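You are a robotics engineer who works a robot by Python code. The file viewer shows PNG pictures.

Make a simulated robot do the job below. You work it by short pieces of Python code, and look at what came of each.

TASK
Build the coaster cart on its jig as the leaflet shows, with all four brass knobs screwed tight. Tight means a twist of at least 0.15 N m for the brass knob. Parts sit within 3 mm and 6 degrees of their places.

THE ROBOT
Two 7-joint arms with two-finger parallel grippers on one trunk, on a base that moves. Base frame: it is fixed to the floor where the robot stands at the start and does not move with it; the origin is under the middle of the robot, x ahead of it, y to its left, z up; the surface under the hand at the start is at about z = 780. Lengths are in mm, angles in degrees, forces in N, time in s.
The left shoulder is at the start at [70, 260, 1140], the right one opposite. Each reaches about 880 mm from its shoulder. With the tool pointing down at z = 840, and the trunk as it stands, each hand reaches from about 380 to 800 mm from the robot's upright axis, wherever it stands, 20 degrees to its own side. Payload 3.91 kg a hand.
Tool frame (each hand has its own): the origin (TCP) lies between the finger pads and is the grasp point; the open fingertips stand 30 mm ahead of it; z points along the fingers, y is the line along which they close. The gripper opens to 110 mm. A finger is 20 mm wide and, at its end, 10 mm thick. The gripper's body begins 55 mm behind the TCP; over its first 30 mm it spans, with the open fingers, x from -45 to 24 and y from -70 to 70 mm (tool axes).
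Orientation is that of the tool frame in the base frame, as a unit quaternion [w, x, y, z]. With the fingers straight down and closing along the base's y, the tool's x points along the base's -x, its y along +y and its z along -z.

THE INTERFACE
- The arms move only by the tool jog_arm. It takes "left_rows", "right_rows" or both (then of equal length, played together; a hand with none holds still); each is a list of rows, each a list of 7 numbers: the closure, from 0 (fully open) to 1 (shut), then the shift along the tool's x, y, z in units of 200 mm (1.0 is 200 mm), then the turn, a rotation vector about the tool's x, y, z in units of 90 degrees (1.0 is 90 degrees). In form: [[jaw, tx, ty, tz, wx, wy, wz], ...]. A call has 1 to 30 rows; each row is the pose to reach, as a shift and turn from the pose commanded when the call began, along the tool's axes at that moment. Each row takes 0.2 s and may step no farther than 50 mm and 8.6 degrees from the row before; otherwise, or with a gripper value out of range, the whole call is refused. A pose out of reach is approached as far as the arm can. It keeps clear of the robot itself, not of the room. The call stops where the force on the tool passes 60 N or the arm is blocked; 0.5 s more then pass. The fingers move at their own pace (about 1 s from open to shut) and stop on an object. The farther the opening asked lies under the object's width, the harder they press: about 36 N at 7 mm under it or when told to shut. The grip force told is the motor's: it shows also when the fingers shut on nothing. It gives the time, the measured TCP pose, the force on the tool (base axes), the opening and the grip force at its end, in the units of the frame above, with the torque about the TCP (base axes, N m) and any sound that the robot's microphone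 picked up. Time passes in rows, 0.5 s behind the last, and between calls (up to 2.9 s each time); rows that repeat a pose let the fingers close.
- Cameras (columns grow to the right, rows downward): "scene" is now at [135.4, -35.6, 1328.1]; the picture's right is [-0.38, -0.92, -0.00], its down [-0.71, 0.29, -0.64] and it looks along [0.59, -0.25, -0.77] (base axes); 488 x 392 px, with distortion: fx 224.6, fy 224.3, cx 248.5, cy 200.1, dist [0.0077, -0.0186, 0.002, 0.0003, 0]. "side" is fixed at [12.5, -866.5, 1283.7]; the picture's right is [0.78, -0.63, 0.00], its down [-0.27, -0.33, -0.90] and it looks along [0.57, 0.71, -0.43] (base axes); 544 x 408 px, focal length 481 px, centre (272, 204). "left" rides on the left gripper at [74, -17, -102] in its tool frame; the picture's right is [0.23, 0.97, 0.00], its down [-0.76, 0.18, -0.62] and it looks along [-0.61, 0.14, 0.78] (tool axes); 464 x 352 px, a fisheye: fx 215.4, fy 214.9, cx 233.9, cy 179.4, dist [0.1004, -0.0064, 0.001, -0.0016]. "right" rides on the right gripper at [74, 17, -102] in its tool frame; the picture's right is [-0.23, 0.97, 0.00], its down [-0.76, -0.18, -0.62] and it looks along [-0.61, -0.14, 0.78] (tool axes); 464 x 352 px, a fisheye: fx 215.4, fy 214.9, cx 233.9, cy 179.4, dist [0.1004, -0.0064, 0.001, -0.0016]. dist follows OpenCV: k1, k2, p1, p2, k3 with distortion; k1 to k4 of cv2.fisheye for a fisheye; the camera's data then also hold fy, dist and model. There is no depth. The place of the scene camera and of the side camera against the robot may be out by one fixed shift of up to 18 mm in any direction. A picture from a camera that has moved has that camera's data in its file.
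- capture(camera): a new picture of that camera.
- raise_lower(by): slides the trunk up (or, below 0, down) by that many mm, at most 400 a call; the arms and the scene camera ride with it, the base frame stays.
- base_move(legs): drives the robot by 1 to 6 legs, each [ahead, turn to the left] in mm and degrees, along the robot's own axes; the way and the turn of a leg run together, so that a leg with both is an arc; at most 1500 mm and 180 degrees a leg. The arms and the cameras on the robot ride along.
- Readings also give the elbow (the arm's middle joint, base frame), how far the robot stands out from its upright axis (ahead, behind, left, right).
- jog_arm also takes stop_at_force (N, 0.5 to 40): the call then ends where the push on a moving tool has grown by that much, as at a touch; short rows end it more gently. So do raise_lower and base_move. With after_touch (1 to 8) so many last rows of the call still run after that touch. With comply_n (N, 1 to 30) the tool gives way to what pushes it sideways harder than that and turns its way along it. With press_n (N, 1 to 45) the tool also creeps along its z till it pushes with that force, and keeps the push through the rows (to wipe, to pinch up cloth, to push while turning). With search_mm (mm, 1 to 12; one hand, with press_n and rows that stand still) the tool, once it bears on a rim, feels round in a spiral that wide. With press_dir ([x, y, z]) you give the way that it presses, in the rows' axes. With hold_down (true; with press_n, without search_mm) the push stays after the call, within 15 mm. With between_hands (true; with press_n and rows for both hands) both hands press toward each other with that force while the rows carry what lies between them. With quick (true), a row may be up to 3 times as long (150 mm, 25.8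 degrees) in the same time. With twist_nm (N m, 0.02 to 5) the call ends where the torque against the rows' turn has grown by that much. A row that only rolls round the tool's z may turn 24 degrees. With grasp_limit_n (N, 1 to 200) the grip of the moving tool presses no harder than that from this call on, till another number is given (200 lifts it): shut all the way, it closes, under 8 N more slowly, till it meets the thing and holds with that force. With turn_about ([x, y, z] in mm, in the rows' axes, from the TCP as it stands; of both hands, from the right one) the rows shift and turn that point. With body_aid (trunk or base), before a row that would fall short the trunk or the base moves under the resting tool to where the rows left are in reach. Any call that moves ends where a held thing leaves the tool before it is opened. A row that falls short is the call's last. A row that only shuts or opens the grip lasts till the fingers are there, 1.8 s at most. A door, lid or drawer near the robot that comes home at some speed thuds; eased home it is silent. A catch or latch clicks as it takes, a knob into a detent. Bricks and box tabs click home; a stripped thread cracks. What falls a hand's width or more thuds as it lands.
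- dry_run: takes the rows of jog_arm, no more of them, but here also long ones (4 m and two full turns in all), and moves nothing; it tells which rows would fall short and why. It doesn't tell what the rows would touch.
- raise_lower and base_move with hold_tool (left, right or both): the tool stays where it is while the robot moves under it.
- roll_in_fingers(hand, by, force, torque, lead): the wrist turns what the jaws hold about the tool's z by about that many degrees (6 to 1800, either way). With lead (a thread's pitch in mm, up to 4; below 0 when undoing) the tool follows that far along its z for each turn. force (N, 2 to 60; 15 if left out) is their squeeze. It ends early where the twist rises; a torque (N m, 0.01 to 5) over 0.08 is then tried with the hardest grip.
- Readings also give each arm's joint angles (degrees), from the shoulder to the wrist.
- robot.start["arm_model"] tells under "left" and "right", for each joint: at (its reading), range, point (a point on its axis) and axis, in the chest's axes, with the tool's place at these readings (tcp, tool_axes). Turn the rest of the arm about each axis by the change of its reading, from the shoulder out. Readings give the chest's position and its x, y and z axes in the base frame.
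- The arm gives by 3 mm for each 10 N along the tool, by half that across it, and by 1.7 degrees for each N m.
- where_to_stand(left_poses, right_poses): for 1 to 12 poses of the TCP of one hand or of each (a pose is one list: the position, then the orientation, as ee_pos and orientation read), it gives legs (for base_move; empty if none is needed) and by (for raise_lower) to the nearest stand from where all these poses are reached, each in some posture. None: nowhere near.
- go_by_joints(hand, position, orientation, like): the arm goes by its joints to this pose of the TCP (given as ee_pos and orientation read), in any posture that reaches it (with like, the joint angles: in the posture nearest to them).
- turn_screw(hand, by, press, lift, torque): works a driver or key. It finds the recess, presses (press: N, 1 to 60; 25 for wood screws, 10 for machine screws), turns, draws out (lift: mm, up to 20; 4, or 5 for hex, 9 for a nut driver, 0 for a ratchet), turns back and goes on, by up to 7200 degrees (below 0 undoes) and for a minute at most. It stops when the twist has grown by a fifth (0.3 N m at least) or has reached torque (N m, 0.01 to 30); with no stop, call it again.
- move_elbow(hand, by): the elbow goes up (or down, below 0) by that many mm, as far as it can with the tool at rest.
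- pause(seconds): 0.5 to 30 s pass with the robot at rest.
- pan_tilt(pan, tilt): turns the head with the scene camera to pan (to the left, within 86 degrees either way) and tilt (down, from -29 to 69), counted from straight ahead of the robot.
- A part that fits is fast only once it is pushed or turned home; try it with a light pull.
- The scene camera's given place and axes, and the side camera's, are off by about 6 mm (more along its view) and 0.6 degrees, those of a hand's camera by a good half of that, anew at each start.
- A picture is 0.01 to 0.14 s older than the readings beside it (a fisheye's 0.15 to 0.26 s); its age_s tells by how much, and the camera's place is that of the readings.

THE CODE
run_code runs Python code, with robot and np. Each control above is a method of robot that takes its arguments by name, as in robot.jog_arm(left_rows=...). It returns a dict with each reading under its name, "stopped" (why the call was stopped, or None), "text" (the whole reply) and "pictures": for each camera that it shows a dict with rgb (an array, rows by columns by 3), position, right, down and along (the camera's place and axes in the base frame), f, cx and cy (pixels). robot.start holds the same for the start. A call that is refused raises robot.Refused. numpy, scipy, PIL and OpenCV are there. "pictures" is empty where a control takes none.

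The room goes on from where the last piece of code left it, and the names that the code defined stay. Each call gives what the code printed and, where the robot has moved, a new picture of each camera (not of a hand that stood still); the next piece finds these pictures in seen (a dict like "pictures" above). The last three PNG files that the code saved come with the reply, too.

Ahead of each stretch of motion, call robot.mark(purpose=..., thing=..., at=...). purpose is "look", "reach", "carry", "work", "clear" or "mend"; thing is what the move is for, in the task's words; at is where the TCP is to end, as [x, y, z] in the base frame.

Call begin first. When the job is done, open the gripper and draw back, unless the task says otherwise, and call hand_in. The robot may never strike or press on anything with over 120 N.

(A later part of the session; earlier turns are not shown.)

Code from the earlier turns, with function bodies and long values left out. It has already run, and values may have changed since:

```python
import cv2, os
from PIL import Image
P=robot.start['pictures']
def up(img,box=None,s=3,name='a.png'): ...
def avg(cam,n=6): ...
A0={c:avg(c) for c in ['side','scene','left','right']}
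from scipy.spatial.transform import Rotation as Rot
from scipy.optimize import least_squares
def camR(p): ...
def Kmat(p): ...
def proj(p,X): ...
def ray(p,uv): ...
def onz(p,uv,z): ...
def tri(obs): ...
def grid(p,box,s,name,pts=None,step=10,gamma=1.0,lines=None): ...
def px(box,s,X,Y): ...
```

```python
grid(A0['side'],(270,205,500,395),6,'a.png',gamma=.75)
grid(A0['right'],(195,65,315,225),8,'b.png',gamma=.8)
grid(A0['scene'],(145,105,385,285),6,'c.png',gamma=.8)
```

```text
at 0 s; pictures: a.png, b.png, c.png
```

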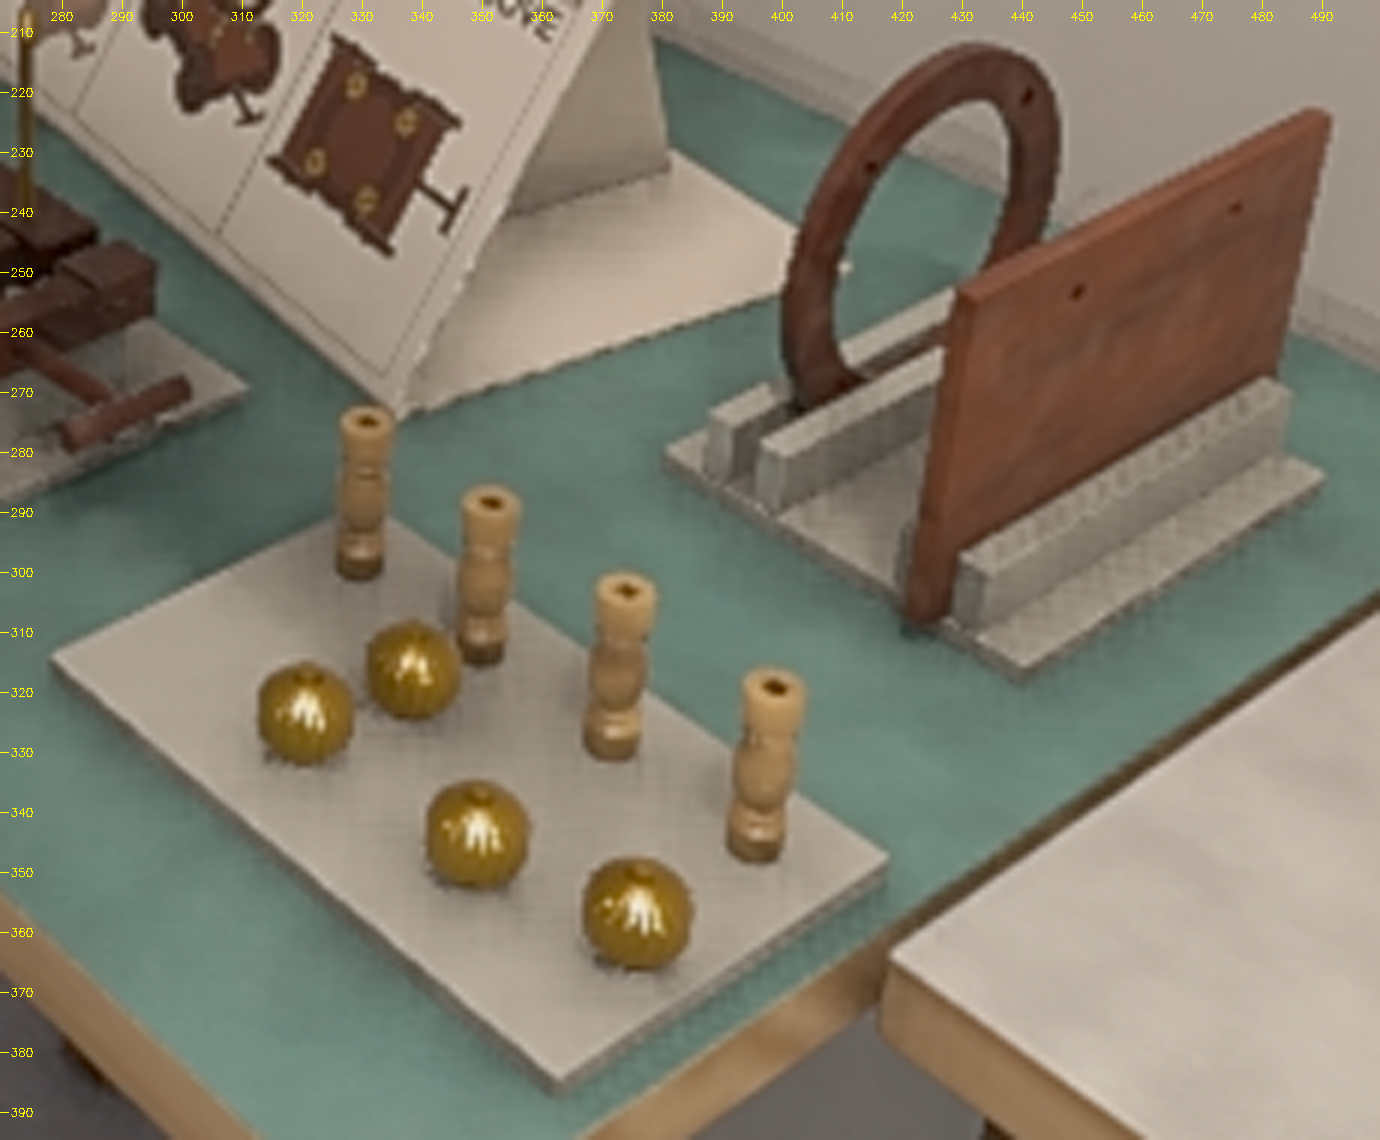

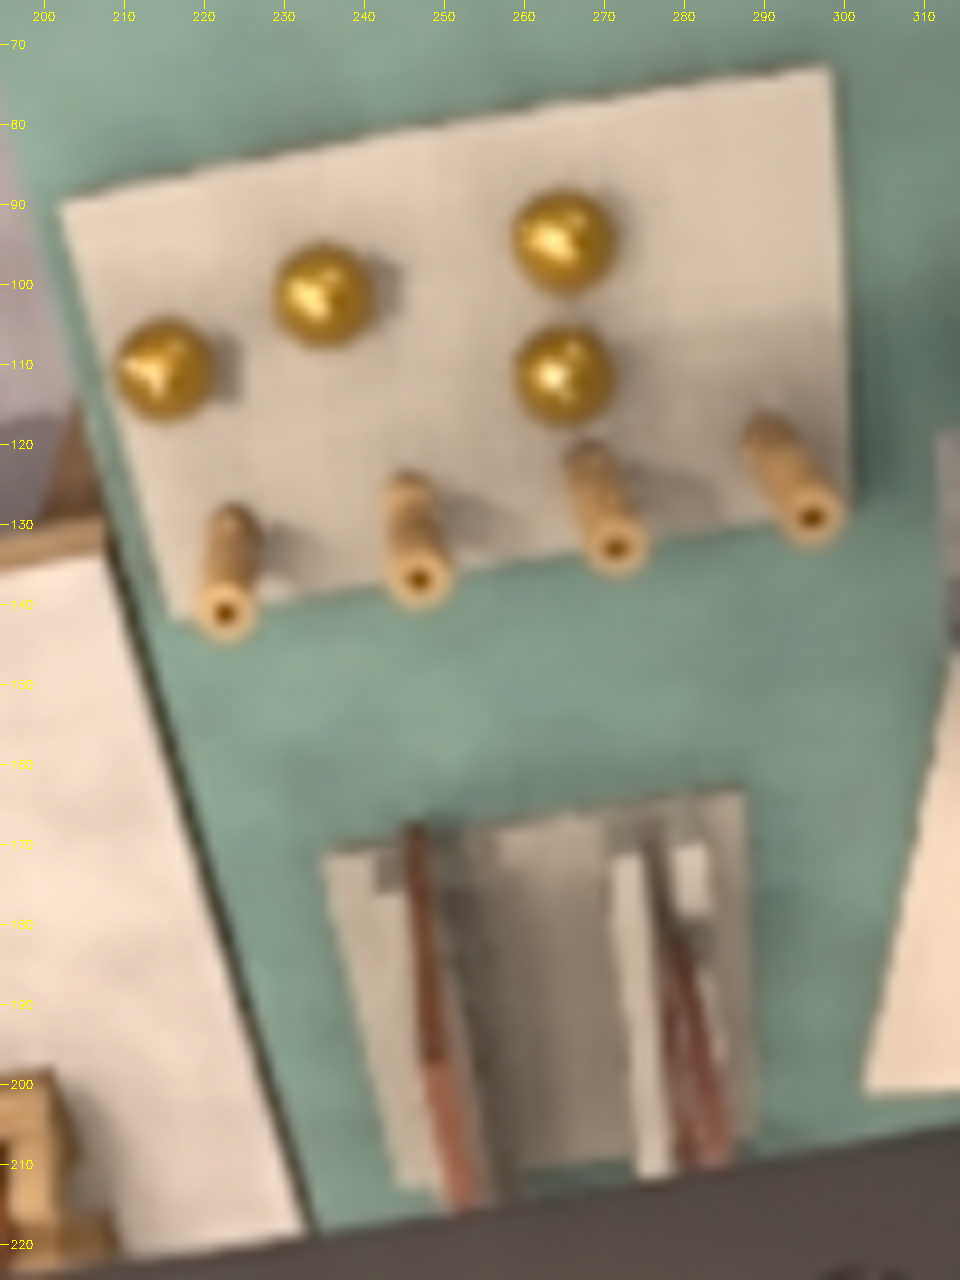

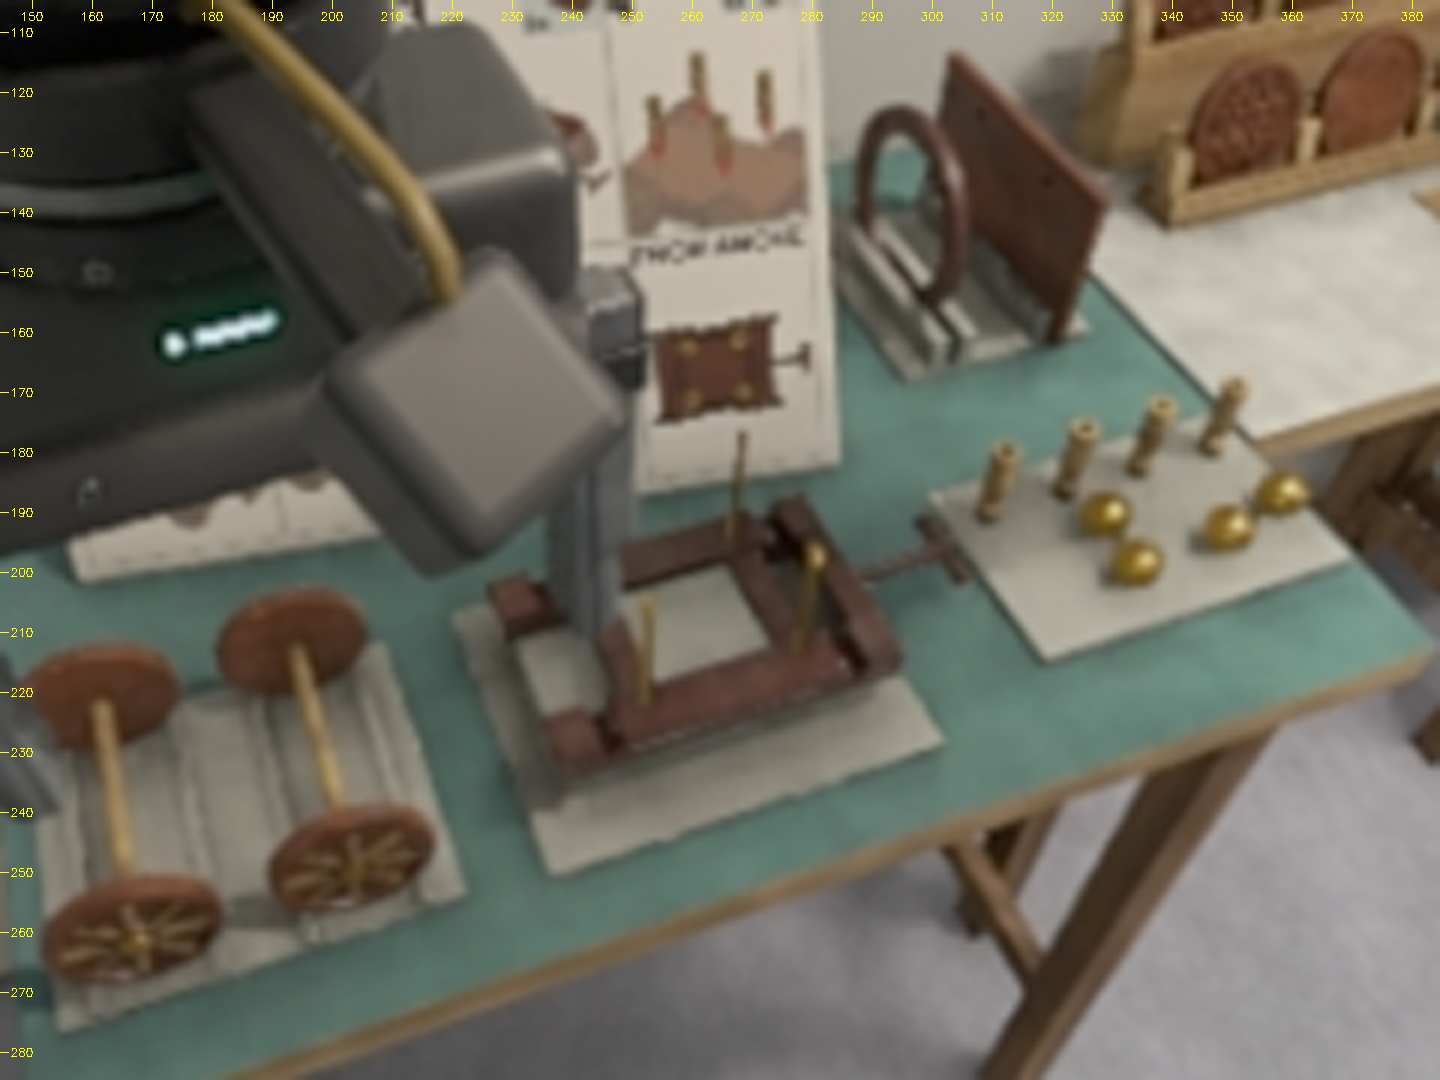

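```python
PIC={'side0':('side',A0['side']),'scene0':('scene',A0['scene']),'L0':('left',A0['left']),'R0':('right',A0['right'])}
OBS=[]
def add(pid,box,s,d,sig=0.5):
    for n,(X,Y) in d.items(): OBS.append((pid,n,px(box,s,X,Y),sig))
add('side0',(140,165),8,dict(tNL=(625,303),tNR=(804,422),tFL=(887,226),tFR=(1076,333),bNL=(635,577),bNR=(812,708),bFL=(896,487),bFR=(1075,615),jNL=(378,700),jNR=(820,1083),jFR=(1372,833),a1F=(655,322),a2F=(508,217),apNR=(330,635)))
add('R0',(310,45),9,dict(tNR=(777,432),tNL=(1093,416),tFR=(713,809),tFL=(1009,771),bNR=(570,326),bNL=(865,313),bFR=(535,657),bFL=(815,630),jNR=(198,105),jNL=(958,78),a1F=(1190,632),apNR=(1062,100)))
add('L0',(80,80),7,dict(tNR=(120,388),bNR=(243,272),tFL=(400,674),bFL=(474,535),jNR=(133,48),jNL=(752,162),a1F=(907,642),a2F=(1168,697),apNR=(868,207)))
add('side0',(270,205),6,dict(p1=(367,421),p2=(491,502),p3=(627,591),p4=(775,687),k1=(413,670),k2=(305,714),k3=(477,834),k4=(637,913),mNL=(50,658),mNR=(557,1081),mFR=(888,856),rNL=(665,450),rNR=(1022,668),dN=(966,293),dF=(1322,114),dh1=(1077,291),dh2=(1236,207)))
add('R0',(195,65),8,dict(p1=(812,516),p2=(616,547),p3=(419,579),p4=(226,612),k1=(564,375),k2=(564,241),k3=(324,295),k4=(165,370),mNL=(831,67),mNR=(60,204),mFR=(170,620),rNL=(745,792),rNR=(321,856),dN=(436,1065)))
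add('scene0',(145,105),6,dict(p1=(1007,454),p2=(1085,430),p3=(1162,407),p4=(1237,386),k1=(1105,514),k2=(1137,563),k3=(1229,528),k4=(1283,494),mNL=(1046,659),mNR=(1353,563),rNL=(908,380),rNR=(1090,328),dN=(1105,203),dF=(956,54),dh1=(1047,182),dh2=(979,115),jNL=(556,875),jNR=(943,741),tFR=(743,432),bFR=(733,540),tNL=(650,600),bNL=(646,705),bNR=(804,652),a1F=(299,650),a2F=(102,706),apNR=(466,892)))
CAL={c:np.zeros(6) for c in ['side','scene','left','right']}
PRI={'side':[12,12,14,.6,.6,.6],'scene':[12,12,14,.6,.6,.6],'left':[3,3,4,.35,.35,.35],'right':[3,3,4,.35,.35,.35]}
def cor(p,cam,c=None):
    c=CAL[cam] if c is None else c
    M=camR(p); q=dict(p); q['position']=np.array(p['position'])+c[:3]@M
    M2=Rot.from_rotvec(np.radians(c[3:])).as_matrix().T@M
    q['right'],q['down'],q['along']=M2; return q
PT={}
def bundle(extra=None,verbose=True,show=None):
    cnt={}
    for o in OBS: cnt.setdefault(o[1],[]).append(o)
    names=[n for n in cnt if len(cnt[n])>=2]
    X0=[PT[n] if n in PT else tri([(cor(PIC[o[0]][1],PIC[o[0]][0]),o[2]) for o in cnt[n]])[0] for n in names]
    cams=list(CAL); idx={n:i for i,n in enumerate(names)}
    byp={}
    for o in OBS:
        if o[1] in idx: byp.setdefault(o[0],[]).append(o)
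    def f(x,det=False):
        C={c:x[6*i:6*i+6] for i,c in enumerate(cams)}; X=x[24:].reshape(-1,3); r=[];D=[]
        for pid,os_ in byp.items():
            cam,p=PIC[pid]; e=proj(cor(p,cam,C[cam]),X[[idx[o[1]] for o in os_]])-np.array([o[2] for o in os_])
            r.append((e/np.array([o[3] for o in os_])[:,None]).ravel()); D+=[(pid,o[1],ee) for o,ee in zip(os_,e)]
        if det: return D
        for c in cams: r.append(C[c]/np.array(PRI[c]))
        if extra: r.append(np.array(extra({n:X[i] for n,i in idx.items()},C),float))
        return np.concatenate(r)
    s=least_squares(f,np.r_[np.concatenate([CAL[c] for c in cams]),np.ravel(X0)],loss='soft_l1',f_scale=2,x_scale='jac')
    for i,c in enumerate(cams): CAL[c]=s.x[6*i:6*i+6]
    for n,i in idx.items(): PT[n]=s.x[24+3*i:27+3*i]
    if verbose:
        D=f(s.x,True); print('rms',np.sqrt(np.mean([e@e for _,_,e in D])))
        print([(a,b,e.round(1)) for a,b,e in D if np.linalg.norm(e)>1.0])
        print(CAL)
        for n in names:
            if show is None or n in show: print(n,PT[n].round(1),len(cnt[n]))
def ex0(X,C):
    r=[]
    for k in ['NL','NR','FL','FR']:
        r+=list((X['t'+k]-X['b'+k])[:2]/0.5)
        r+=[(X['t'+k][2]-X['tNL'][2])/.5,(X['b'+k][2]-X['bNL'][2])/.5]
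    for k in '234': r+=[(X['p'+k][2]-X['p1'][2])/.3,(X['k'+k][2]-X['k1'][2])/.3]
    return r
bundle(ex0)
```

```text
rms 0.30682013059244867
[]
{'side': array([ 1.06, -8.95, -0.83, -0.05,  0.14,  0.01]), 'scene': array([-2.51, -0.24, -9.17,  0.22,  0.09,  0.09]), 'left': array([-0.26, -1.1 ,  1.88, -0.12,  0.1 ,  0.07]), 'right': array([-0.01,  0.54, -0.78,  0.17,  0.08, -0.  ])}
tNL [ 443.3 -172.6  912.1] 3
tNR [ 441.  -248.1  912.1] 3
tFL [ 518.4 -175.3  912.1] 3
tFR [ 515.8 -250.2  912.2] 3
bNL [ 443.3 -172.5  840. ] 3
bNR [ 441.  -248.1  840.1] 4
bFL [ 518.5 -175.4  840.3] 3
bFR [ 515.7 -250.2  839.7] 3
jNL [ 403.5 -110.8  791.5] 4
jNR [ 397.7 -308.6  790.7] 4
a1F [538.8 -36.7 829.3] 4
a2F [544.   52.9 828. ] 3
apNR [410.7 -73.8 790.2] 4
p1 [ 512.2 -404.2  844.3] 3
p2 [ 510.8 -451.7  844.2] 3
p3 [ 509.2 -499.4  844.2] 3
p4 [ 507.5 -546.7  844.3] 3
k1 [ 480.8 -455.2  806.2] 3
k2 [ 446.5 -449.9  806.2] 3
k3 [ 447.6 -508.8  806.2] 3
k4 [ 457.  -551.2  806.2] 3
mNL [ 419.6 -378.9  793.6] 3
mNR [ 413.  -566.4  793.6] 3
mFR [ 530.1 -570.5  796.1] 2
rNL [ 625.5 -420.8  795.1] 3
rNR [ 620.3 -548.5  795.2] 3
dN [ 612.9 -518.3  901.3] 3
dF [ 777.9 -525.   902.6] 2
dh1 [ 664.7 -520.6  883.2] 2
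dh2 [ 741.3 -522.9  883.3] 2
at 0 s; pictures: none, as the robot has not moved
```

```python
def C(pid): return cor(PIC[pid][1],PIC[pid][0])
rods=np.array([PT['t'+k] for k in ['NL','NR','FL','FR']])
cen=rods.mean(0); vx=(rods[2]-rods[0]+rods[3]-rods[1]); vy=(rods[0]-rods[1]+rods[2]-rods[3])
yaw=(np.arctan2(vx[1],vx[0])+np.arctan2(-vy[0],vy[1]))/2; print(cen,np.degrees(yaw))
def Rz(d): return Rot.from_euler('z',d,degrees=True).as_matrix()
def toJ(X): return (np.array(X)-np.r_[cen[:2],0])@Rz(np.degrees(yaw))
def oz(pid,box,s,XY,z): return onz(C(pid),[px(box,s,*q) for q in XY],z)
print('side top',toJ(oz('side0',(140,165),8,[(490,524),(575,500),(607,518),(524,545),(543,565),(800,770),(885,738),(812,790),(870,822),(1248,672),(1205,643),(1168,625),(1085,655),(770,432),(843,410),(880,432)],840)))
print('right top',toJ(oz('R0',(310,45),9,[(345,262),(457,258),(490,255),(928,240),(955,238),(1028,240),(1020,338),(950,338),(340,740),(412,735),(462,722),(945,668),(890,672),(415,500),(505,500),(568,500),(797,470),(857,470)],840)))
print('table',oz('side0',(0,0),1,[(128,217),(301,395),(529,284)],787), oz('L0',(0,0),1,[(293,113)],787),oz('R0',(0,0),1,[(191.5,61),(232,218)],787))
for nm,obs in dict(
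 w1N=[('side0',(140,165),8,(268,445)),('L0',(80,80),7,(986,312)),('scene0',(145,105),6,(354,868))],
 w2N=[('side0',(140,165),8,(128,325)),('L0',(80,80),7,(1282,388)),('scene0',(145,105),6,(136,943))],
 ringh1=[('side0',(270,205),6,(871,167))],
 leafBR=[('side0',(270,205),6,(403,415)),('scene0',(145,105),6,(840,462)),('R0',(195,65),8,(863,1092))][:2],
 leafBL=[('side0',(140,165),8,(810,222)),('scene0',(145,105),6,(80,583))],
 leafTR=[('side0',(235,95),7,(1243,237)),('scene0',(130,70),4,(598,60))]).items():
    if len(obs)>1: print(nm,tri([(C(a),px(b,s,*q)) for a,b,s,q in obs]))
```

```text
[ 479.63 -211.54  912.14] -1.8575436717175478
side top [[-52.76  82.12 840.  ]
 [-29.62  80.41 840.  ]
 [-28.12  67.49 840.  ]
 [-51.44  67.71 840.  ]
 [-52.8   56.2  840.  ]
 [-54.37 -58.34 840.  ]
 [-31.86 -58.59 840.  ]
 [-56.79 -66.71 840.  ]
 [-53.9  -84.81 840.  ]
 [ 51.13 -85.03 840.  ]
 [ 51.53 -68.84 840.  ]
 [ 49.85 -57.12 840.  ]
 [ 25.87 -56.43 840.  ]
 [ 29.61  82.44 840.  ]
 [ 51.74  81.58 840.  ]
 [ 52.3   65.39 840.  ]]
right top [[-54.6  -89.66 840.  ]
 [-53.58 -64.85 840.  ]
 [-53.7  -57.38 840.  ]
 [-52.51  52.82 840.  ]
 [-52.83  60.38 840.  ]
 [-52.14  81.75 840.  ]
 [-29.73  84.15 840.  ]
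 [-30.32  63.29 840.  ]
 [ 51.87 -84.26 840.  ]
 [ 52.98 -66.38 840.  ]
 [ 51.3  -54.   840.  ]
 [ 51.72  81.64 840.  ]
 [ 51.24  64.43 840.  ]
 [ -2.76 -71.01 840.  ]
 [ -0.68 -49.36 840.  ]
 [  0.72 -33.72 840.  ]
 [ -1.68  25.71 840.  ]
 [ -0.62  42.69 840.  ]]
table [[ 379.68  119.19  787.  ]
 [ 341.   -522.95  787.  ]
 [ 835.57 -592.04  787.  ]] [[374.95 113.87 787.  ]] [[ 355.23 -570.68  787.  ]
 [ 791.07 -596.44  787.  ]]
w1N (array([419.89, -32.21, 827.35]), [array([ 0.5, -0.3]), array([0.9, 0.1]), array([0.7, 0.2])])
w2N (array([423.21,  56.87, 827.36]), [array([0.1, 0.1]), array([ 1. , -0.1]), array([ 0.6, -0.5])])
leafBR (array([ 583.51, -353.08,  790.4 ]), [array([ 0., -0.]), array([0., 0.])])
leafBL (array([656.54,  57.74, 793.38]), [array([-0.2,  0.2]), array([-0. , -0.2])])
leafTR (array([ 727.58, -377.29, 1049.65]), [array([ 0.2, -0.5]), array([-0. ,  0.4])])
at 0 s; pictures: none, as the robot has not moved
```

```python
def rect(p,O,U,V,ur,vr,res=6,gamma=.8,step=10):
    us=np.arange(ur[0],ur[1],1/res); vs=np.arange(vr[1],vr[0],-1/res)
    uu,vv=np.meshgrid(us,vs); X=np.array(O,float)+uu.reshape(-1,1)*np.array(U)+vv.reshape(-1,1)*np.array(V)
    q=proj(p,X).astype(np.float32)
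    im=cv2.remap(p['rgb'],q[:,0].reshape(uu.shape),q[:,1].reshape(uu.shape),cv2.INTER_CUBIC)
    im=np.ascontiguousarray((255*(im/255.)**gamma).astype(np.uint8))
    if step:
        for u in range(int(np.ceil(ur[0]/step))*step,int(ur[1]),step):
            a=int(round((u-ur[0])*res)); cv2.line(im,(a,0),(a,8),(255,255,0),1); cv2.putText(im,str(u),(a-12,20),0,0.38,(255,255,0),1)
        for v in range(int(np.ceil(vr[0]/step))*step,int(vr[1]),step):
            a=int(round((vr[1]-v)*res)); cv2.line(im,(0,a),(8,a),(255,255,0),1); cv2.putText(im,str(v),(10,a+4),0,0.38,(255,255,0),1)
    return im
def save(im,n): Image.fromarray(im).save(n)
BL=np.array([656.5,57.7,792]);BR=np.array([583.5,-353,792]);TR=np.array([727.6,-377.3,1049.6])
U=(BR-BL)/np.linalg.norm(BR-BL);V=TR-BR;V-=U*(V@U);V/=np.linalg.norm(V)
save(rect(C('side0'),BL,U,V,(0,420),(0,300),3.4,step=0),'a.png')
U=Rz(-2.3)[:,0]; n=Rz(-2.3)[:,1]
O=np.array([700,-521.5,0.])
save(np.vstack([rect(C('side0'),O-3.5*n,U,[0,0,1],(-110,110),(785,915),5),rect(C('scene0'),O+3.5*n,U,[0,0,1],(-110,110),(785,915),5)]),'b.png')
O=np.array([700,-447,0.])
save(np.vstack([rect(C('side0'),O-3.5*n,U,[0,0,1],(-110,110),(785,935),4.5),rect(C('scene0'),O+3.5*n,U,[0,0,1],(-110,110),(785,935),4.5)]),'c.png')
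```

```text
at 0 s; pictures: a.png, b.png, c.png
```

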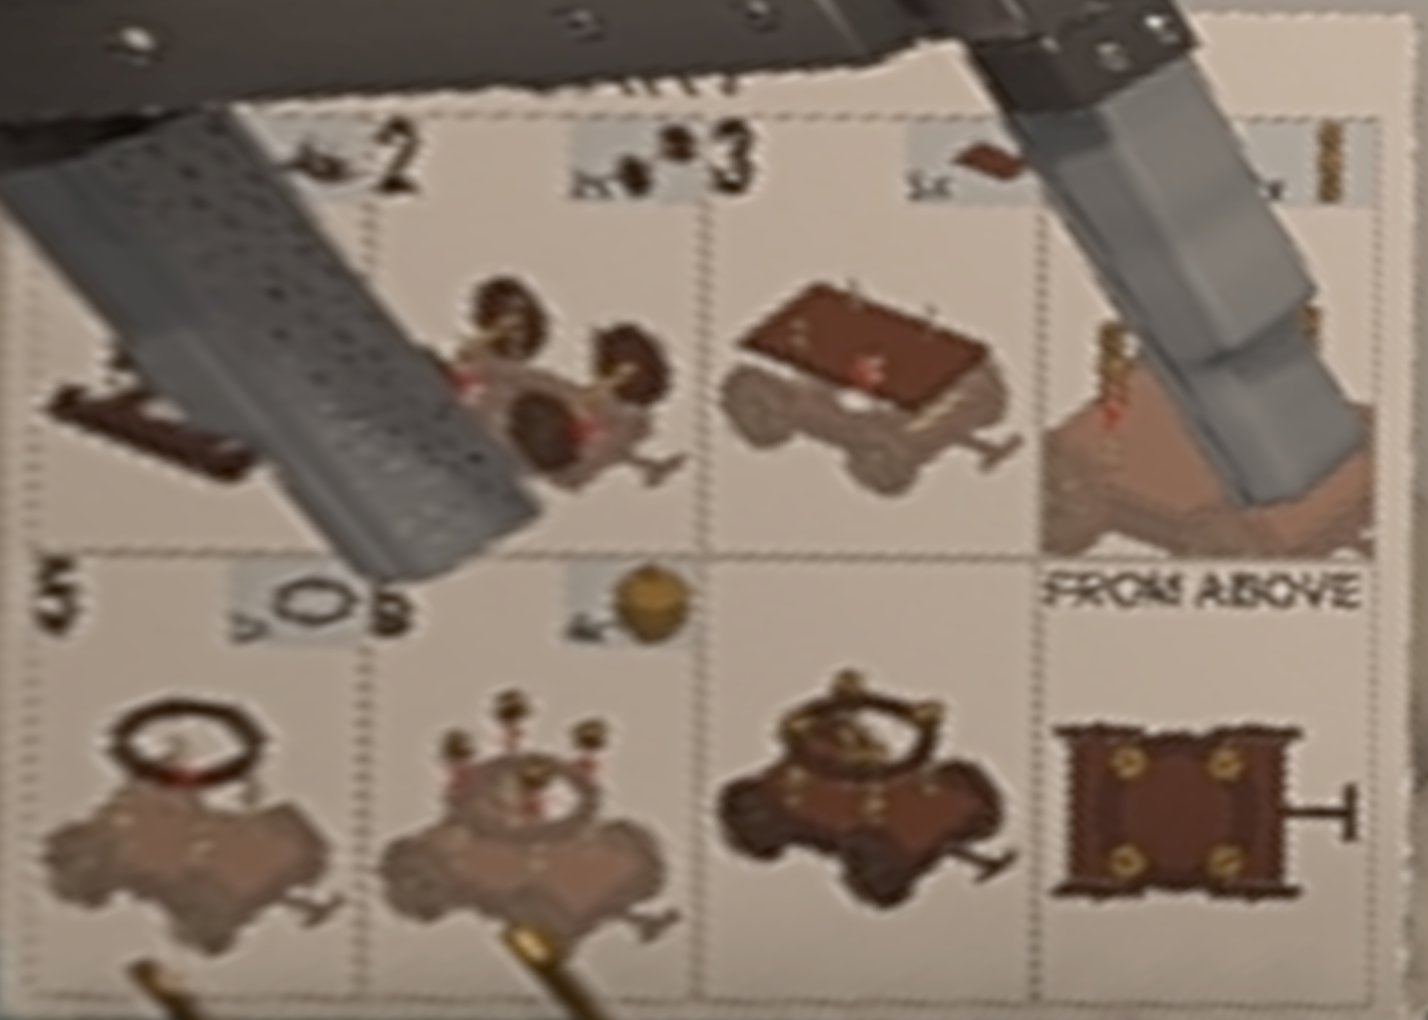

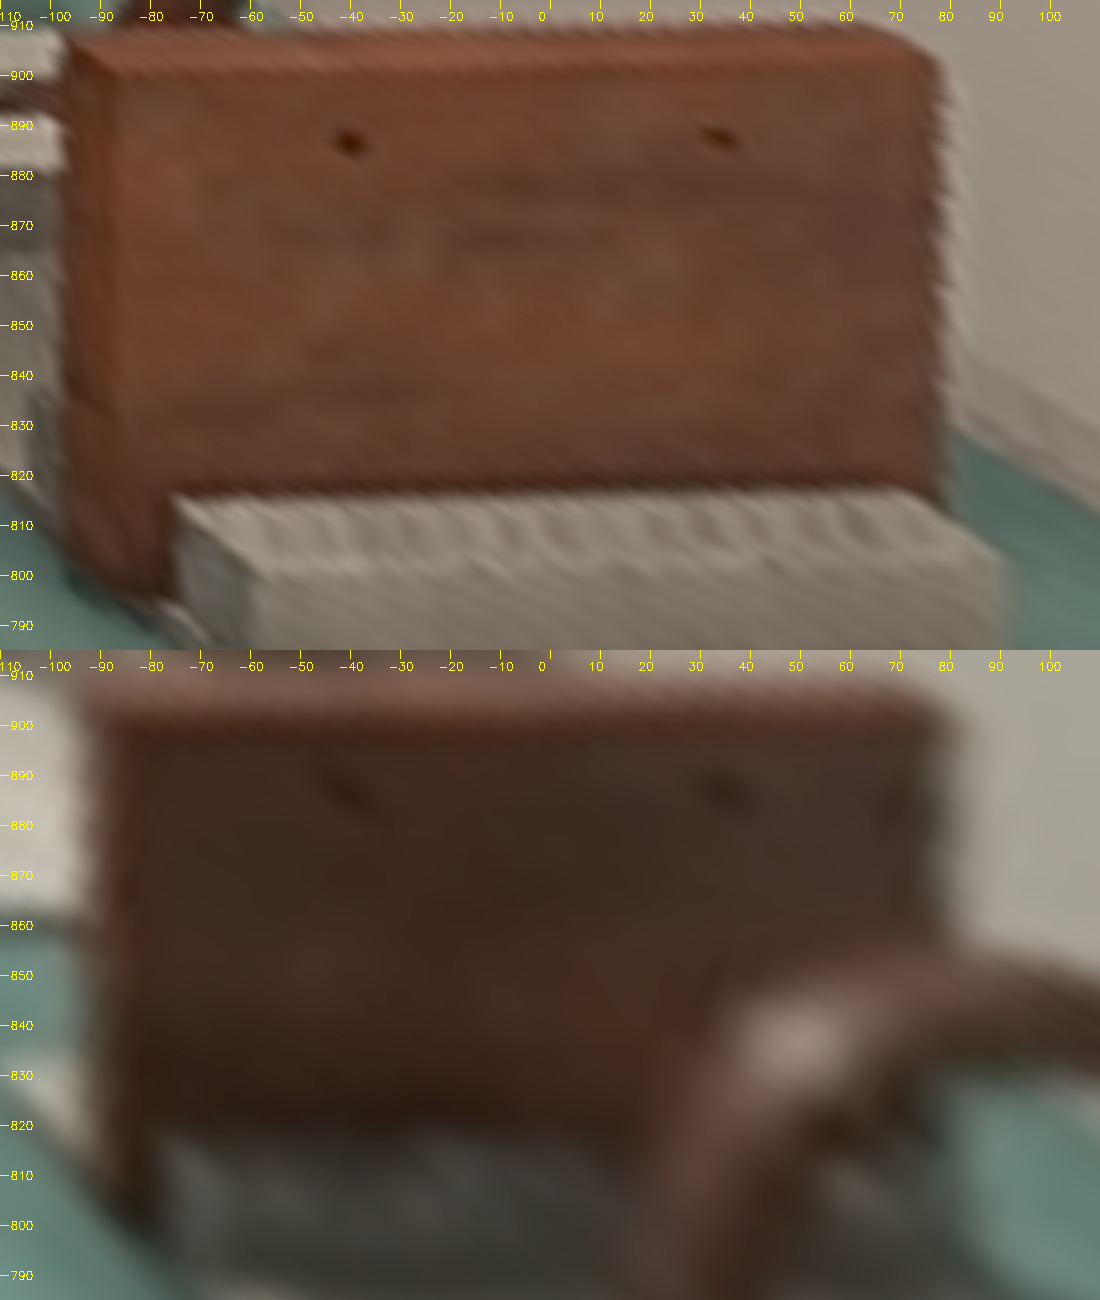

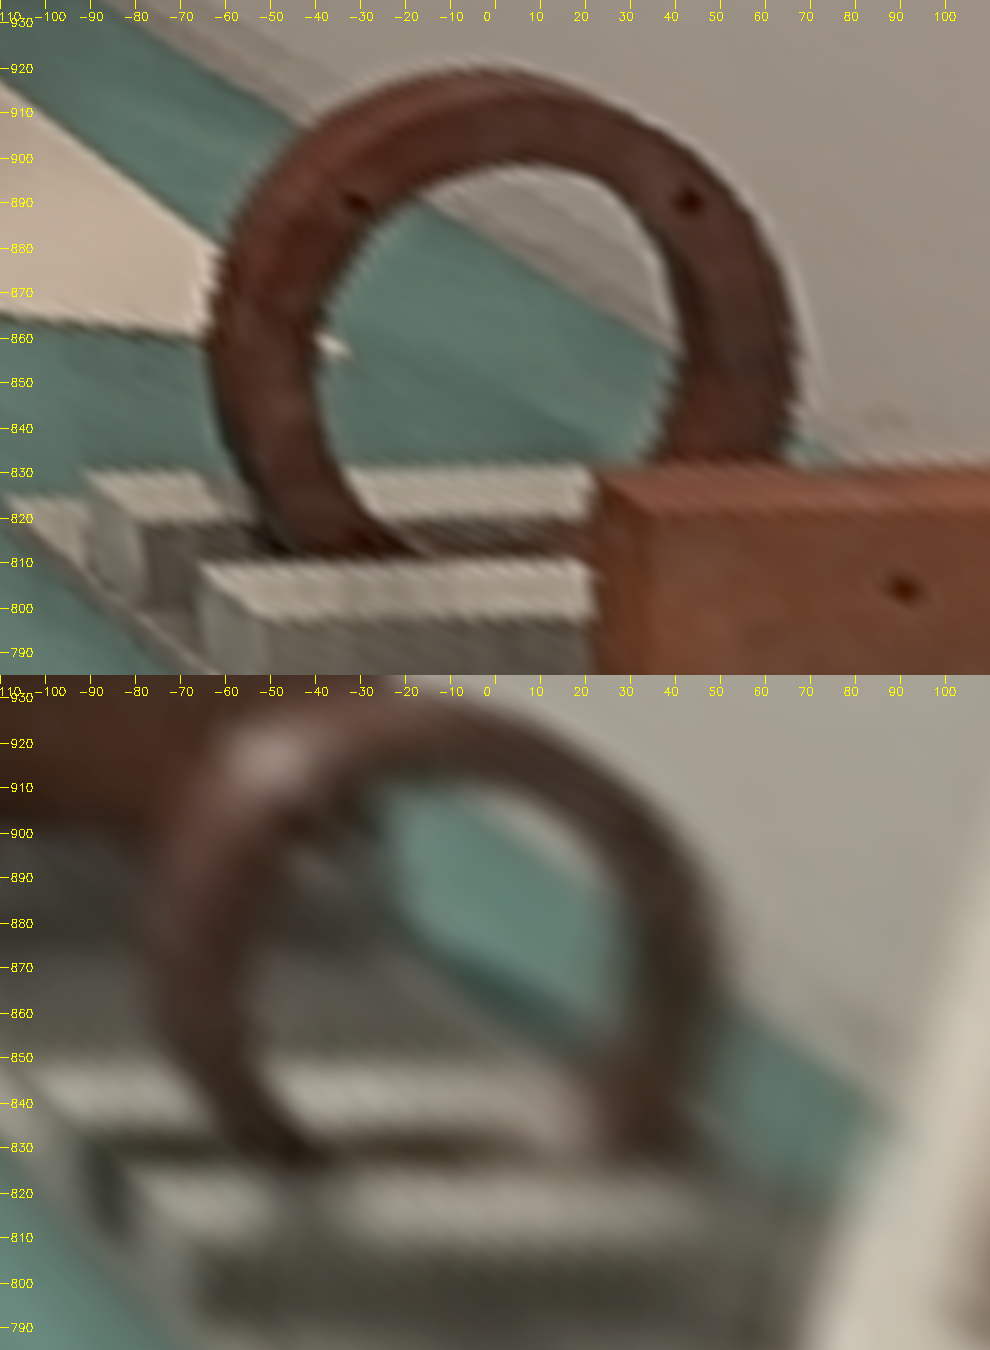

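```python
from scipy.spatial.transform import Slerp
from scipy.ndimage import gaussian_filter1d
ST={'r':robot.start}
def q2R(q): return Rot.from_quat([q[1],q[2],q[3],q[0]]).as_matrix()
def R2q(R): q=Rot.from_matrix(R).as_quat(); return [q[3],q[0],q[1],q[2]]
def pose(h,r=None):
    r=r or ST['r']; return np.array(r[h+'_ee_pos'],float),q2R(r[h+'_orientation'])
DOWN=np.diag([-1.,1,-1])
def down(y): return Rz(y)@DOWN
JAW={'left':0.,'right':0.}
def jw(w): return float(np.clip(1-w/110.,0,1))
def dense(p0,R0,j0,wps,rnd=18):
    # wps: (pos,R,jaw); returns samples along a corner-rounded path with cost s (mm-equivalent)
    Ps=[p0];Rs=[R0];Js=[j0]
    for w in wps:
        Ps.append(np.array(w[0],float)); Rs.append(w[1] if len(w)>1 and w[1] is not None else Rs[-1]); Js.append(w[2] if len(w)>2 and w[2] is not None else Js[-1])
    d=[max(np.linalg.norm(Ps[i+1]-Ps[i]),np.degrees(Rot.from_matrix(Rs[i].T@Rs[i+1]).magnitude())*5.8,1e-3) for i in range(len(Ps)-1)]
    s=np.r_[0,np.cumsum(d)]; n=max(int(s[-1]),20); t=np.linspace(0,s[-1],n+1)
    P=np.c_[[np.interp(t,s,np.array(Ps)[:,k]) for k in range(3)]].T
    Q=Slerp(s,Rot.from_matrix(np.array(Rs)))(t).as_quat()
    for i in range(1,len(Q)):
        if Q[i]@Q[i-1]<0: Q[i]*=-1
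    J=np.interp(t,s,Js)
    if len(wps)>1 and rnd>0:
        def sm(A):
            m=len(A)-1; E=np.concatenate([2*A[0]-A[m:0:-1],A,2*A[-1]-A[-2::-1]]); return gaussian_filter1d(E,rnd*n/s[-1],axis=0,mode='nearest')[m:2*m+1]
        P2=sm(P);Q2=sm(Q);P2[-1]=P[-1];Q2[-1]=Q[-1];P=P2;Q=Q2
    return t,P,Q,J
def prof(n):
    k=min(3,max(1,n//3)); v=np.ones(n)
    for i in range(k): v[i]=min(v[i],(i+1)/(k+1)); v[-1-i]=min(v[-1-i],(i+.7)/(k+1))
    return np.cumsum(v)/v.sum()
def nrows(L,step):
    n=2
    while np.max(np.diff(np.r_[0,prof(n)]))*L>step: n+=1
    return n
def mkrows(h,wps,step=42,n=None,rnd=18,start=None):
    p0,R0=start or pose(h); t,P,Q,J=dense(p0,R0,JAW[h],wps,rnd)
    n=n or nrows(t[-1],step); rows=[]
    for u in prof(n)*t[-1]:
        p=np.array([np.interp(u,t,P[:,k]) for k in range(3)]); q=np.array([np.interp(u,t,Q[:,k]) for k in range(4)])
        R=Rot.from_quat(q).as_matrix()
        rows.append([float(np.clip(np.interp(u,t,J),0,1))]+list(R0.T@(p-p0)/200)+list(np.degrees(Rot.from_matrix(R0.T@R).as_rotvec())/90))
    return [[float(x) for x in r] for r in rows]
def rep(r,hs=('left','right')):
    ST['r']=r; print('t',r['clock'],'stopped:',r['stopped'])
    for h in hs:
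        p,R=pose(h); print(h,p,'x',R[:,0].round(3).tolist(),'z',R[:,2].round(3).tolist(),'F',r[h+'_ft_force'],'T',r[h+'_wrist_torque'],'w',r[h+'_gripper_width'],'g',r[h+'_grasp_force'],'q',r[h+'_joint angles'])
    for l in r['text'].split('\n'):
        if not l.startswith(('left_','right_','clock','trunk travel','robot x','stands out','chest','head pan')): print('  >',l)
def go(left=None,right=None,step=42,rnd=18,hold=0,dry=False,**kw):
    W={h:w for h,w in (('left',left),('right',right)) if w is not None}
    n=max(len(mkrows(h,w,step,rnd=rnd)) for h,w in W.items())
    a={h+'_rows':mkrows(h,w,step,n,rnd) for h,w in W.items()}
    for k in a: a[k]+=[a[k][-1]]*hold
    if dry: print(n,robot.dry_run(**a)['text']); return
    r=robot.jog_arm(**a,**kw)
    for h in W: JAW[h]=a[h+'_rows'][-1][0]
    rep(r,list(W)); return r
def grip(h,c,n=1,**kw):
    r=robot.jog_arm(**{h+'_rows':[[c,0,0,0,0,0,0]]*n},**kw); JAW[h]=c; rep(r,[h]); return r
def snap(pid,cam,n=4):
    PIC[pid]=(cam,avg(cam,n)); return C(pid)
go(left=[([478,55,960],down(-2),jw(40)),([484,55,905],)],dry=True)
HOR=Rz(-1.9)@np.array([[0,-1,0],[0,0,-1],[1,0,0]],float).T
print(np.linalg.det(HOR))
go(right=[([697,-521,1000],down(-2.3)),([420,-210,930],HOR),([420,-210,858],HOR)],dry=True)
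HOR2=Rz(-1.9)@np.array([[0,1,0],[0,0,1],[1,0,0]],float).T
go(right=[([697,-521,1000],down(-2.3)),([420,-210,930],HOR2),([420,-210,858],HOR2)],dry=True)
```

```text
11 every row is in reach
1.0
30 right hand would fall short: row 8, 9, 10, 11, 19, 20, 21, 22, 23, 24, 25, 26, 27, 28, 29, 30 (row 8: joint 2, 5 at its end (1 is at the shoulder); short by 37.0 mm and 0.0 degrees; another posture of the arm reaches the last pose; with body_aid the robot looks for a place from which the rows are in reach)
30 right hand would fall short: row 8, 9, 10, 11, 19, 20, 21, 22, 23, 24, 25, 26, 27, 28, 29, 30 (row 8: joint 2, 5 at its end (1 is at the shoulder); short by 37.0 mm and 0.0 degrees; another posture of the arm reaches the last pose; with body_aid the robot looks for a place from which the rows are in reach)
at 0 s; pictures: scene, side
```

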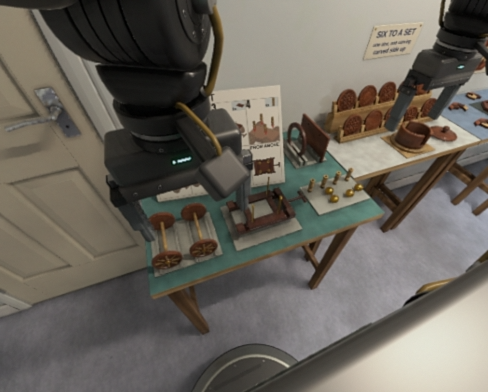

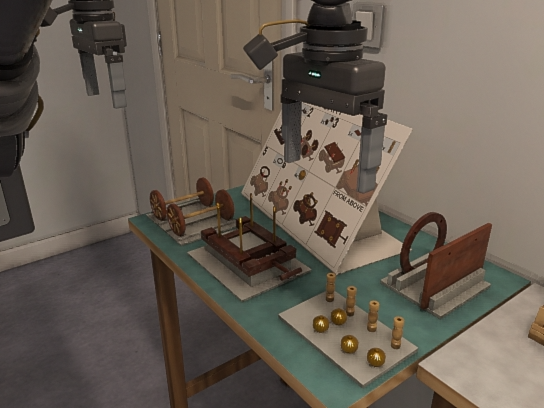

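```python
AM=robot.start['arm_model']
def fk(h,q,chest=(0,0,1140)):
    m=AM[h]; R=np.eye(3); t=np.zeros(3); pts=[]
    for i in range(7):
        a=np.array(m['axis'][i]);a/=np.linalg.norm(a); p=np.array(m['point'][i]); pts.append(R@p+t+chest)
        Ri=Rot.from_rotvec(a*np.radians(q[i]-m['at'][i])).as_matrix()
        t=t+R@(p-Ri@p); R=R@Ri
    return R@np.array(m['tcp'])+t+chest, R@np.array(m['tool_axes']).T, pts
def ik(h,p,R,q0,chest=(0,0,1140),w=0.02,mar=3):
    rg=np.array(AM[h]['range']); q0=np.clip(q0,rg[:,0]+mar+.1,rg[:,1]-mar-.1)
    def f(q):
        a,b,_=fk(h,q,chest); return np.r_[a-p,Rot.from_matrix(b.T@R).as_rotvec()*300,(q-q0)*w]
    s=least_squares(f,q0,bounds=(rg[:,0]+mar,rg[:,1]-mar),max_nfev=60); return s.x,np.linalg.norm(s.fun[:6])
def sols(h,p,R,chest=(0,0,1140),n=14):
    rg=np.array(AM[h]['range']); rng=np.random.default_rng(0); out=[]
    for i in range(n):
        q,e=ik(h,np.array(p,float),R,rng.uniform(rg[:,0],rg[:,1]),chest,w=.002)
        if e<1: out.append((q,fk(h,q,chest)[2][3]))
    return sorted(out,key=lambda a:a[1][2])
for nm,R in (('HOR',HOR),('HOR2',HOR2),('HOR+25',Rz(25)@HOR),('HOR2+25',Rz(25)@HOR2),('HOR-25',Rz(-25)@HOR)):
    print(nm)
    for q,e in sols('right',[420,-210,858],R): print('  ',q.round(0),e.round(0))
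def tilt(R,ax,d): return Rot.from_rotvec(np.array(ax,float)*np.radians(d)).as_matrix()@R
for tl in (0,15,25):
    print('rack',tl)
    for q,e in sols('right',[690,-521,910],Rz(-2.3)@tilt(DOWN,[0,1,0],-tl)): print('  ',q.round(0),e.round(0))
```

```text
HOR
   [ -17.   16.  -38.  135.   44.  -17. -104.] [ -17. -344.  780.]
   [  -6.   25.  -58.  135.   66.  -16. -105.] [  51. -399.  787.]
   [  -3.   27.  -62.  135.   70.  -16. -105.] [  65. -406.  790.]
   [  -2.   27.  -64.  135.   72.  -16. -105.] [  71. -409.  791.]
   [ -27.   -6.  -10.  135.    9.  -17. -103.] [ -73. -214.  791.]
   [   4.   30.  -73.  135.   81.  -16. -105.] [ 105. -421.  798.]
   [ -28.  -20.    5.  135.  -12.  -17. -102.] [ -68. -133.  810.]
   [ -28.  -20.    5.  135.  -12.  -17. -102.] [ -68. -133.  810.]
HOR2
   [-23.   6. -24. 135.  28. -17.  77.] [ -52. -288.  782.]
   [-28. -12.  -4. 135.  -0. -17.  78.] [ -74. -179.  798.]
   [-28. -20.   5. 135. -12. -17.  78.] [ -68. -133.  810.]
HOR+25
   [-18.  -8.  26. 134. -52. -15. -71.] [ -22. -219.  774.]
   [-20.  -4.  21. 134. -46. -15. -71.] [ -33. -242.  775.]
   [-22.  26. -13. 134.  -0. -15. -72.] [ -31. -419.  811.]
   [ -5.  47. -52. 134.  38. -15. -73.] [  65. -522.  866.]
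   [ 10.  52. -75. 134.  54. -15. -73.] [ 121. -540.  889.]
   [ 26.  53. -99. 134.  69. -14. -74.] [ 176. -542.  910.]
   [  39.   50. -118.  134.   81.  -14.  -74.] [ 223. -533.  925.]
HOR2+25
   [-23.   5.  10. 134. -31. -15. 109.] [ -47. -300.  781.]
   [-23.  21.  -7. 134.  -8. -15. 108.] [ -41. -391.  801.]
   [167. 138. 142. 134.  26. -15. 107.] [  28. -498.  847.]
HOR-25
   [  -8.    1.  -49.  127.   75.   -3. -121.] [  35. -244.  762.]
   [ -12.   -2.  -44.  128.   69.   -2. -122.] [  16. -226.  766.]
   [ -15.   -5.  -39.  128.   62.   -2. -122.] [  -2. -205.  771.]
   [ -24.  -20.  -22.  128.   36.   -1. -123.] [ -45. -120.  806.]
rack 0
   [  70.   21.    3.   34.   15. -106.  -33.] [ 412. -397. 1048.]
   [ 83.  18.   2.   7.  40. -90. -56.] [ 430. -381. 1129.]
rack 15
   [  58.   19.   14.   59.   13. -105.  -33.] [ 387. -388.  975.]
   [  82.   14.   32.   21.   81.  -66. -104.] [ 433. -368. 1114.]
   [ 93.  35. -88.  27. -78.  -0.  84.] [ 396. -454. 1156.]
   [ 108.   35. -144.   51.  -47.   31.  120.] [ 381. -463. 1216.]
   [ 106.   15.  137.   50.   50.   30. -163.] [ 421. -379. 1220.]
rack 25
   [  53.   16.   19.   69.   20. -100.  -41.] [ 376. -372.  945.]
   [ 84.  48. -72.  53. -73. -14.  92.] [ 346. -520. 1122.]
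   [  87.    5.   76.   48.   81.  -31. -135.] [ 444. -326. 1126.]
   [ 108.   11.  133.   63.   48.   11. -169.] [ 425. -354. 1236.]
   [-63. 143.  18.  69. -21.  21. 138.] [ 358. -479. 1254.]
   [-63. 143.  18.  69. -21.  21. 138.] [ 358. -479. 1254.]
at 0 s; pictures: none, as the robot has not moved
```

```python
from scipy.optimize import minimize
def fkfast(h,q,chest):
    m=AM[h]; R=np.eye(3); t=np.zeros(3)
    for i in range(7):
        a=AX[h][i]; p=PO[h][i]; th=np.radians(q[i]-m['at'][i]); K=np.array([[0,-a[2],a[1]],[a[2],0,-a[0]],[-a[1],a[0],0]])
        Ri=np.eye(3)+np.sin(th)*K+(1-np.cos(th))*K@K
        t=t+R@(p-Ri@p); R=R@Ri
    return R@np.array(m['tcp'])+t+chest,R@np.array(m['tool_axes']).T
AX={h:[np.array(a)/np.linalg.norm(a) for a in AM[h]['axis']] for h in AM};PO={h:np.array(AM[h]['point']) for h in AM}
def best(h,p,R,chest,q0):
    rg=np.array(AM[h]['range']);mid=rg.mean(1);hw=(rg[:,1]-rg[:,0])/2
    def f(q):
        a,b=fkfast(h,q,chest); m=hw-np.abs(q-mid)
        return np.r_[a-p,(b-R).ravel()*200,np.exp(-m/15)*2,(q-q0)*.002]
    s=least_squares(f,np.clip(q0,rg[:,0]+1,rg[:,1]-1),bounds=(rg[:,0],rg[:,1]),max_nfev=80)
    return s.x,np.linalg.norm(s.fun[:12]),(hw-np.abs(s.x-mid)).min()
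RK=lambda t:Rz(-2.3)@tilt(DOWN,[0,1,0],-t)
keys={'ax1':([481,-34,856],down(-2)),'ax1up':([481,-34,970],down(-2)),'slot':([478,-272,858],down(-2)),'rack30':([680,-520,910],RK(30)),'rackup':([680,-520,960],RK(30)),'hor30hi':([420,-215,930],Rz(30)@HOR),'hor30lo':([420,-215,860],Rz(30)@HOR),'post4':([508,-547,850],down(0)),'rodNR':([441,-248,985],down(0)),'rodFL':([518,-175,985],down(0))}
for ch in ([0,0,1140],[0,0,1220],[0,0,1300],[50,0,1260]):
    print(ch)
    for k,(p,R) in keys.items():
        q,e,m=best('right',np.array(p,float),R,np.array(ch),np.array([40,30,-20,100,20,-80,-40.]))
        print('  ',k,q.round(0),'err %.1f margin %.0f'%(e,m),fk('right',q,ch)[2][3].round(0))
```

```text
[0, 0, 1140]
   ax1 [  24.  -13.  -26.  100.   -0. -115.   31.] err 93.6 margin 0 [ 246. -163.  818.]
   ax1up [  31.  -16.  -24.  103.   -0. -115.   31.] err 162.6 margin 0 [ 280. -144.  846.]
   slot [  15.    0.    2.  116.   -0. -115.    0.] err 114.0 margin 0 [ 199. -264.  783.]
   rack30 [ 49.  13.  25.  76.  13. -99. -38.] err 0.0 margin 16 [ 366. -358.  923.]
   rackup [  54.   14.   25.   78.    4. -105.  -30.] err 0.0 margin 10 [ 379. -366.  947.]
   hor30hi [-15.  39. -16. 144.   1. -25. -59.] err 0.1 margin 0 [  20. -492.  844.]
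   hor30lo [-12.  47. -37. 133.  22. -12. -66.] err 0.0 margin 11 [  37. -523.  869.]
   post4 [  33.   20.   27.   84.   -0. -115.  -33.] err 63.7 margin 0 [ 285. -401.  861.]
   rodNR [  66.   44. -105.  144.   84. -115.   19.] err 181.1 margin 0 [ 332. -503. 1013.]
   rodFL [  32.   -6.   -9.  108.   -0. -115.   11.] err 177.0 margin 0 [ 296. -217.  838.]
[0, 0, 1220]
   ax1 [  22.  -11.  -27.   96.    0. -115.   31.] err 41.2 margin 0 [ 231. -171.  888.]
   ax1up [  26.  -13.  -26.  102.   -0. -115.   31.] err 115.0 margin 0 [ 254. -159.  904.]
   slot [  13.    0.    2.  110.   -0. -115.    0.] err 60.6 margin 0 [ 188. -263.  859.]
   rack30 [ 47.   9.  28.  69.  35. -88. -62.] err 0.0 margin 27 [ 362. -335.  989.]
   rackup [ 49.  12.  22.  73.  34. -95. -56.] err 0.0 margin 20 [ 365. -353. 1000.]
   hor30hi [ -9.  49. -44. 131.  28. -10. -66.] err 0.0 margin 13 [  52. -532.  956.]
   hor30lo [ -6.  47. -53. 119.  33.   0. -64.] err 0.0 margin 25 [  59. -520.  944.]
   post4 [  29.   18.   29.   83.   -0. -115.  -33.] err 12.8 margin 0 [ 266. -389.  922.]
   rodNR [   9.   -0.   -2.  129.    0. -115.    2.] err 152.1 margin 0 [ 161. -257.  852.]
   rodFL [  27.   -5.  -10.  106.   -0. -115.   11.] err 129.4 margin 0 [ 265. -223.  897.]
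[0, 0, 1300]
   ax1 [  21.   -8.  -33.   89.   13. -112.   23.] err 0.0 margin 3 [ 227. -190.  962.]
   ax1up [  23.  -12.  -26.   98.   -0. -115.   31.] err 63.8 margin 0 [ 237. -168.  971.]
   slot [  13.    0.    2.  103.    0. -115.    0.] err 5.1 margin 0 [ 185. -263.  938.]
   rack30 [ 39.  13.  33.  63. -19. -76. -15.] err 0.0 margin 36 [ 322. -361. 1035.]
   rackup [ 42.  13.  35.  68. -25. -84.  -9.] err 0.0 margin 31 [ 333. -362. 1046.]
   hor30hi [ -7.  46. -52. 117.  32.   2. -64.] err 0.0 margin 27 [  57. -516. 1020.]
   hor30lo [ -8.  39. -49. 102.  29.  13. -63.] err 0.0 margin 42 [  45. -482.  993.]
   post4 [  26.   16.   29.   75.    3. -105.  -35.] err 0.0 margin 10 [ 251. -380.  989.]
   rodNR [   7.   -0.   -2.  122.   -0. -115.    2.] err 99.1 margin 0 [ 149. -257.  929.]
   rodFL [  23.   -4.  -10.  102.   -0. -115.   11.] err 78.4 margin 0 [ 246. -227.  965.]
[50, 0, 1260]
   ax1 [  14.   -8.  -31.  103.    0. -115.   34.] err 27.4 margin 0 [ 234. -189.  905.]
   ax1up [  16.  -10.  -31.  112.   -0. -115.   34.] err 104.2 margin 0 [ 246. -181.  911.]
   slot [   5.    0.    2.  116.    0. -115.    0.] err 41.5 margin 0 [ 182. -262.  885.]
   rack30 [ 39.   7.  32.  80.  34. -90. -64.] err 0.0 margin 25 [ 375. -320.  985.]
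   rackup [ 39.   9.  31.  85.  17. -98. -47.] err 0.0 margin 17 [ 375. -336.  989.]
   hor30hi [-14.  50. -52. 129.  36.  -0. -71.] err 0.0 margin 15 [  75. -535. 1002.]
   hor30lo [-14.  45. -52. 115.  35.   9. -68.] err 0.0 margin 29 [  69. -510.  979.]
   post4 [  21.   15.   34.   90.    0. -115.  -37.] err 4.5 margin 0 [ 273. -373.  931.]
   rodNR [  54.   44. -105.  144.   84. -115.   19.] err 106.4 margin 0 [ 350. -503. 1081.]
   rodFL [  15.   -3.  -12.  117.   -0. -115.   12.] err 118.9 margin 0 [ 246. -233.  903.]
at 0 s; pictures: none, as the robot has not moved
```

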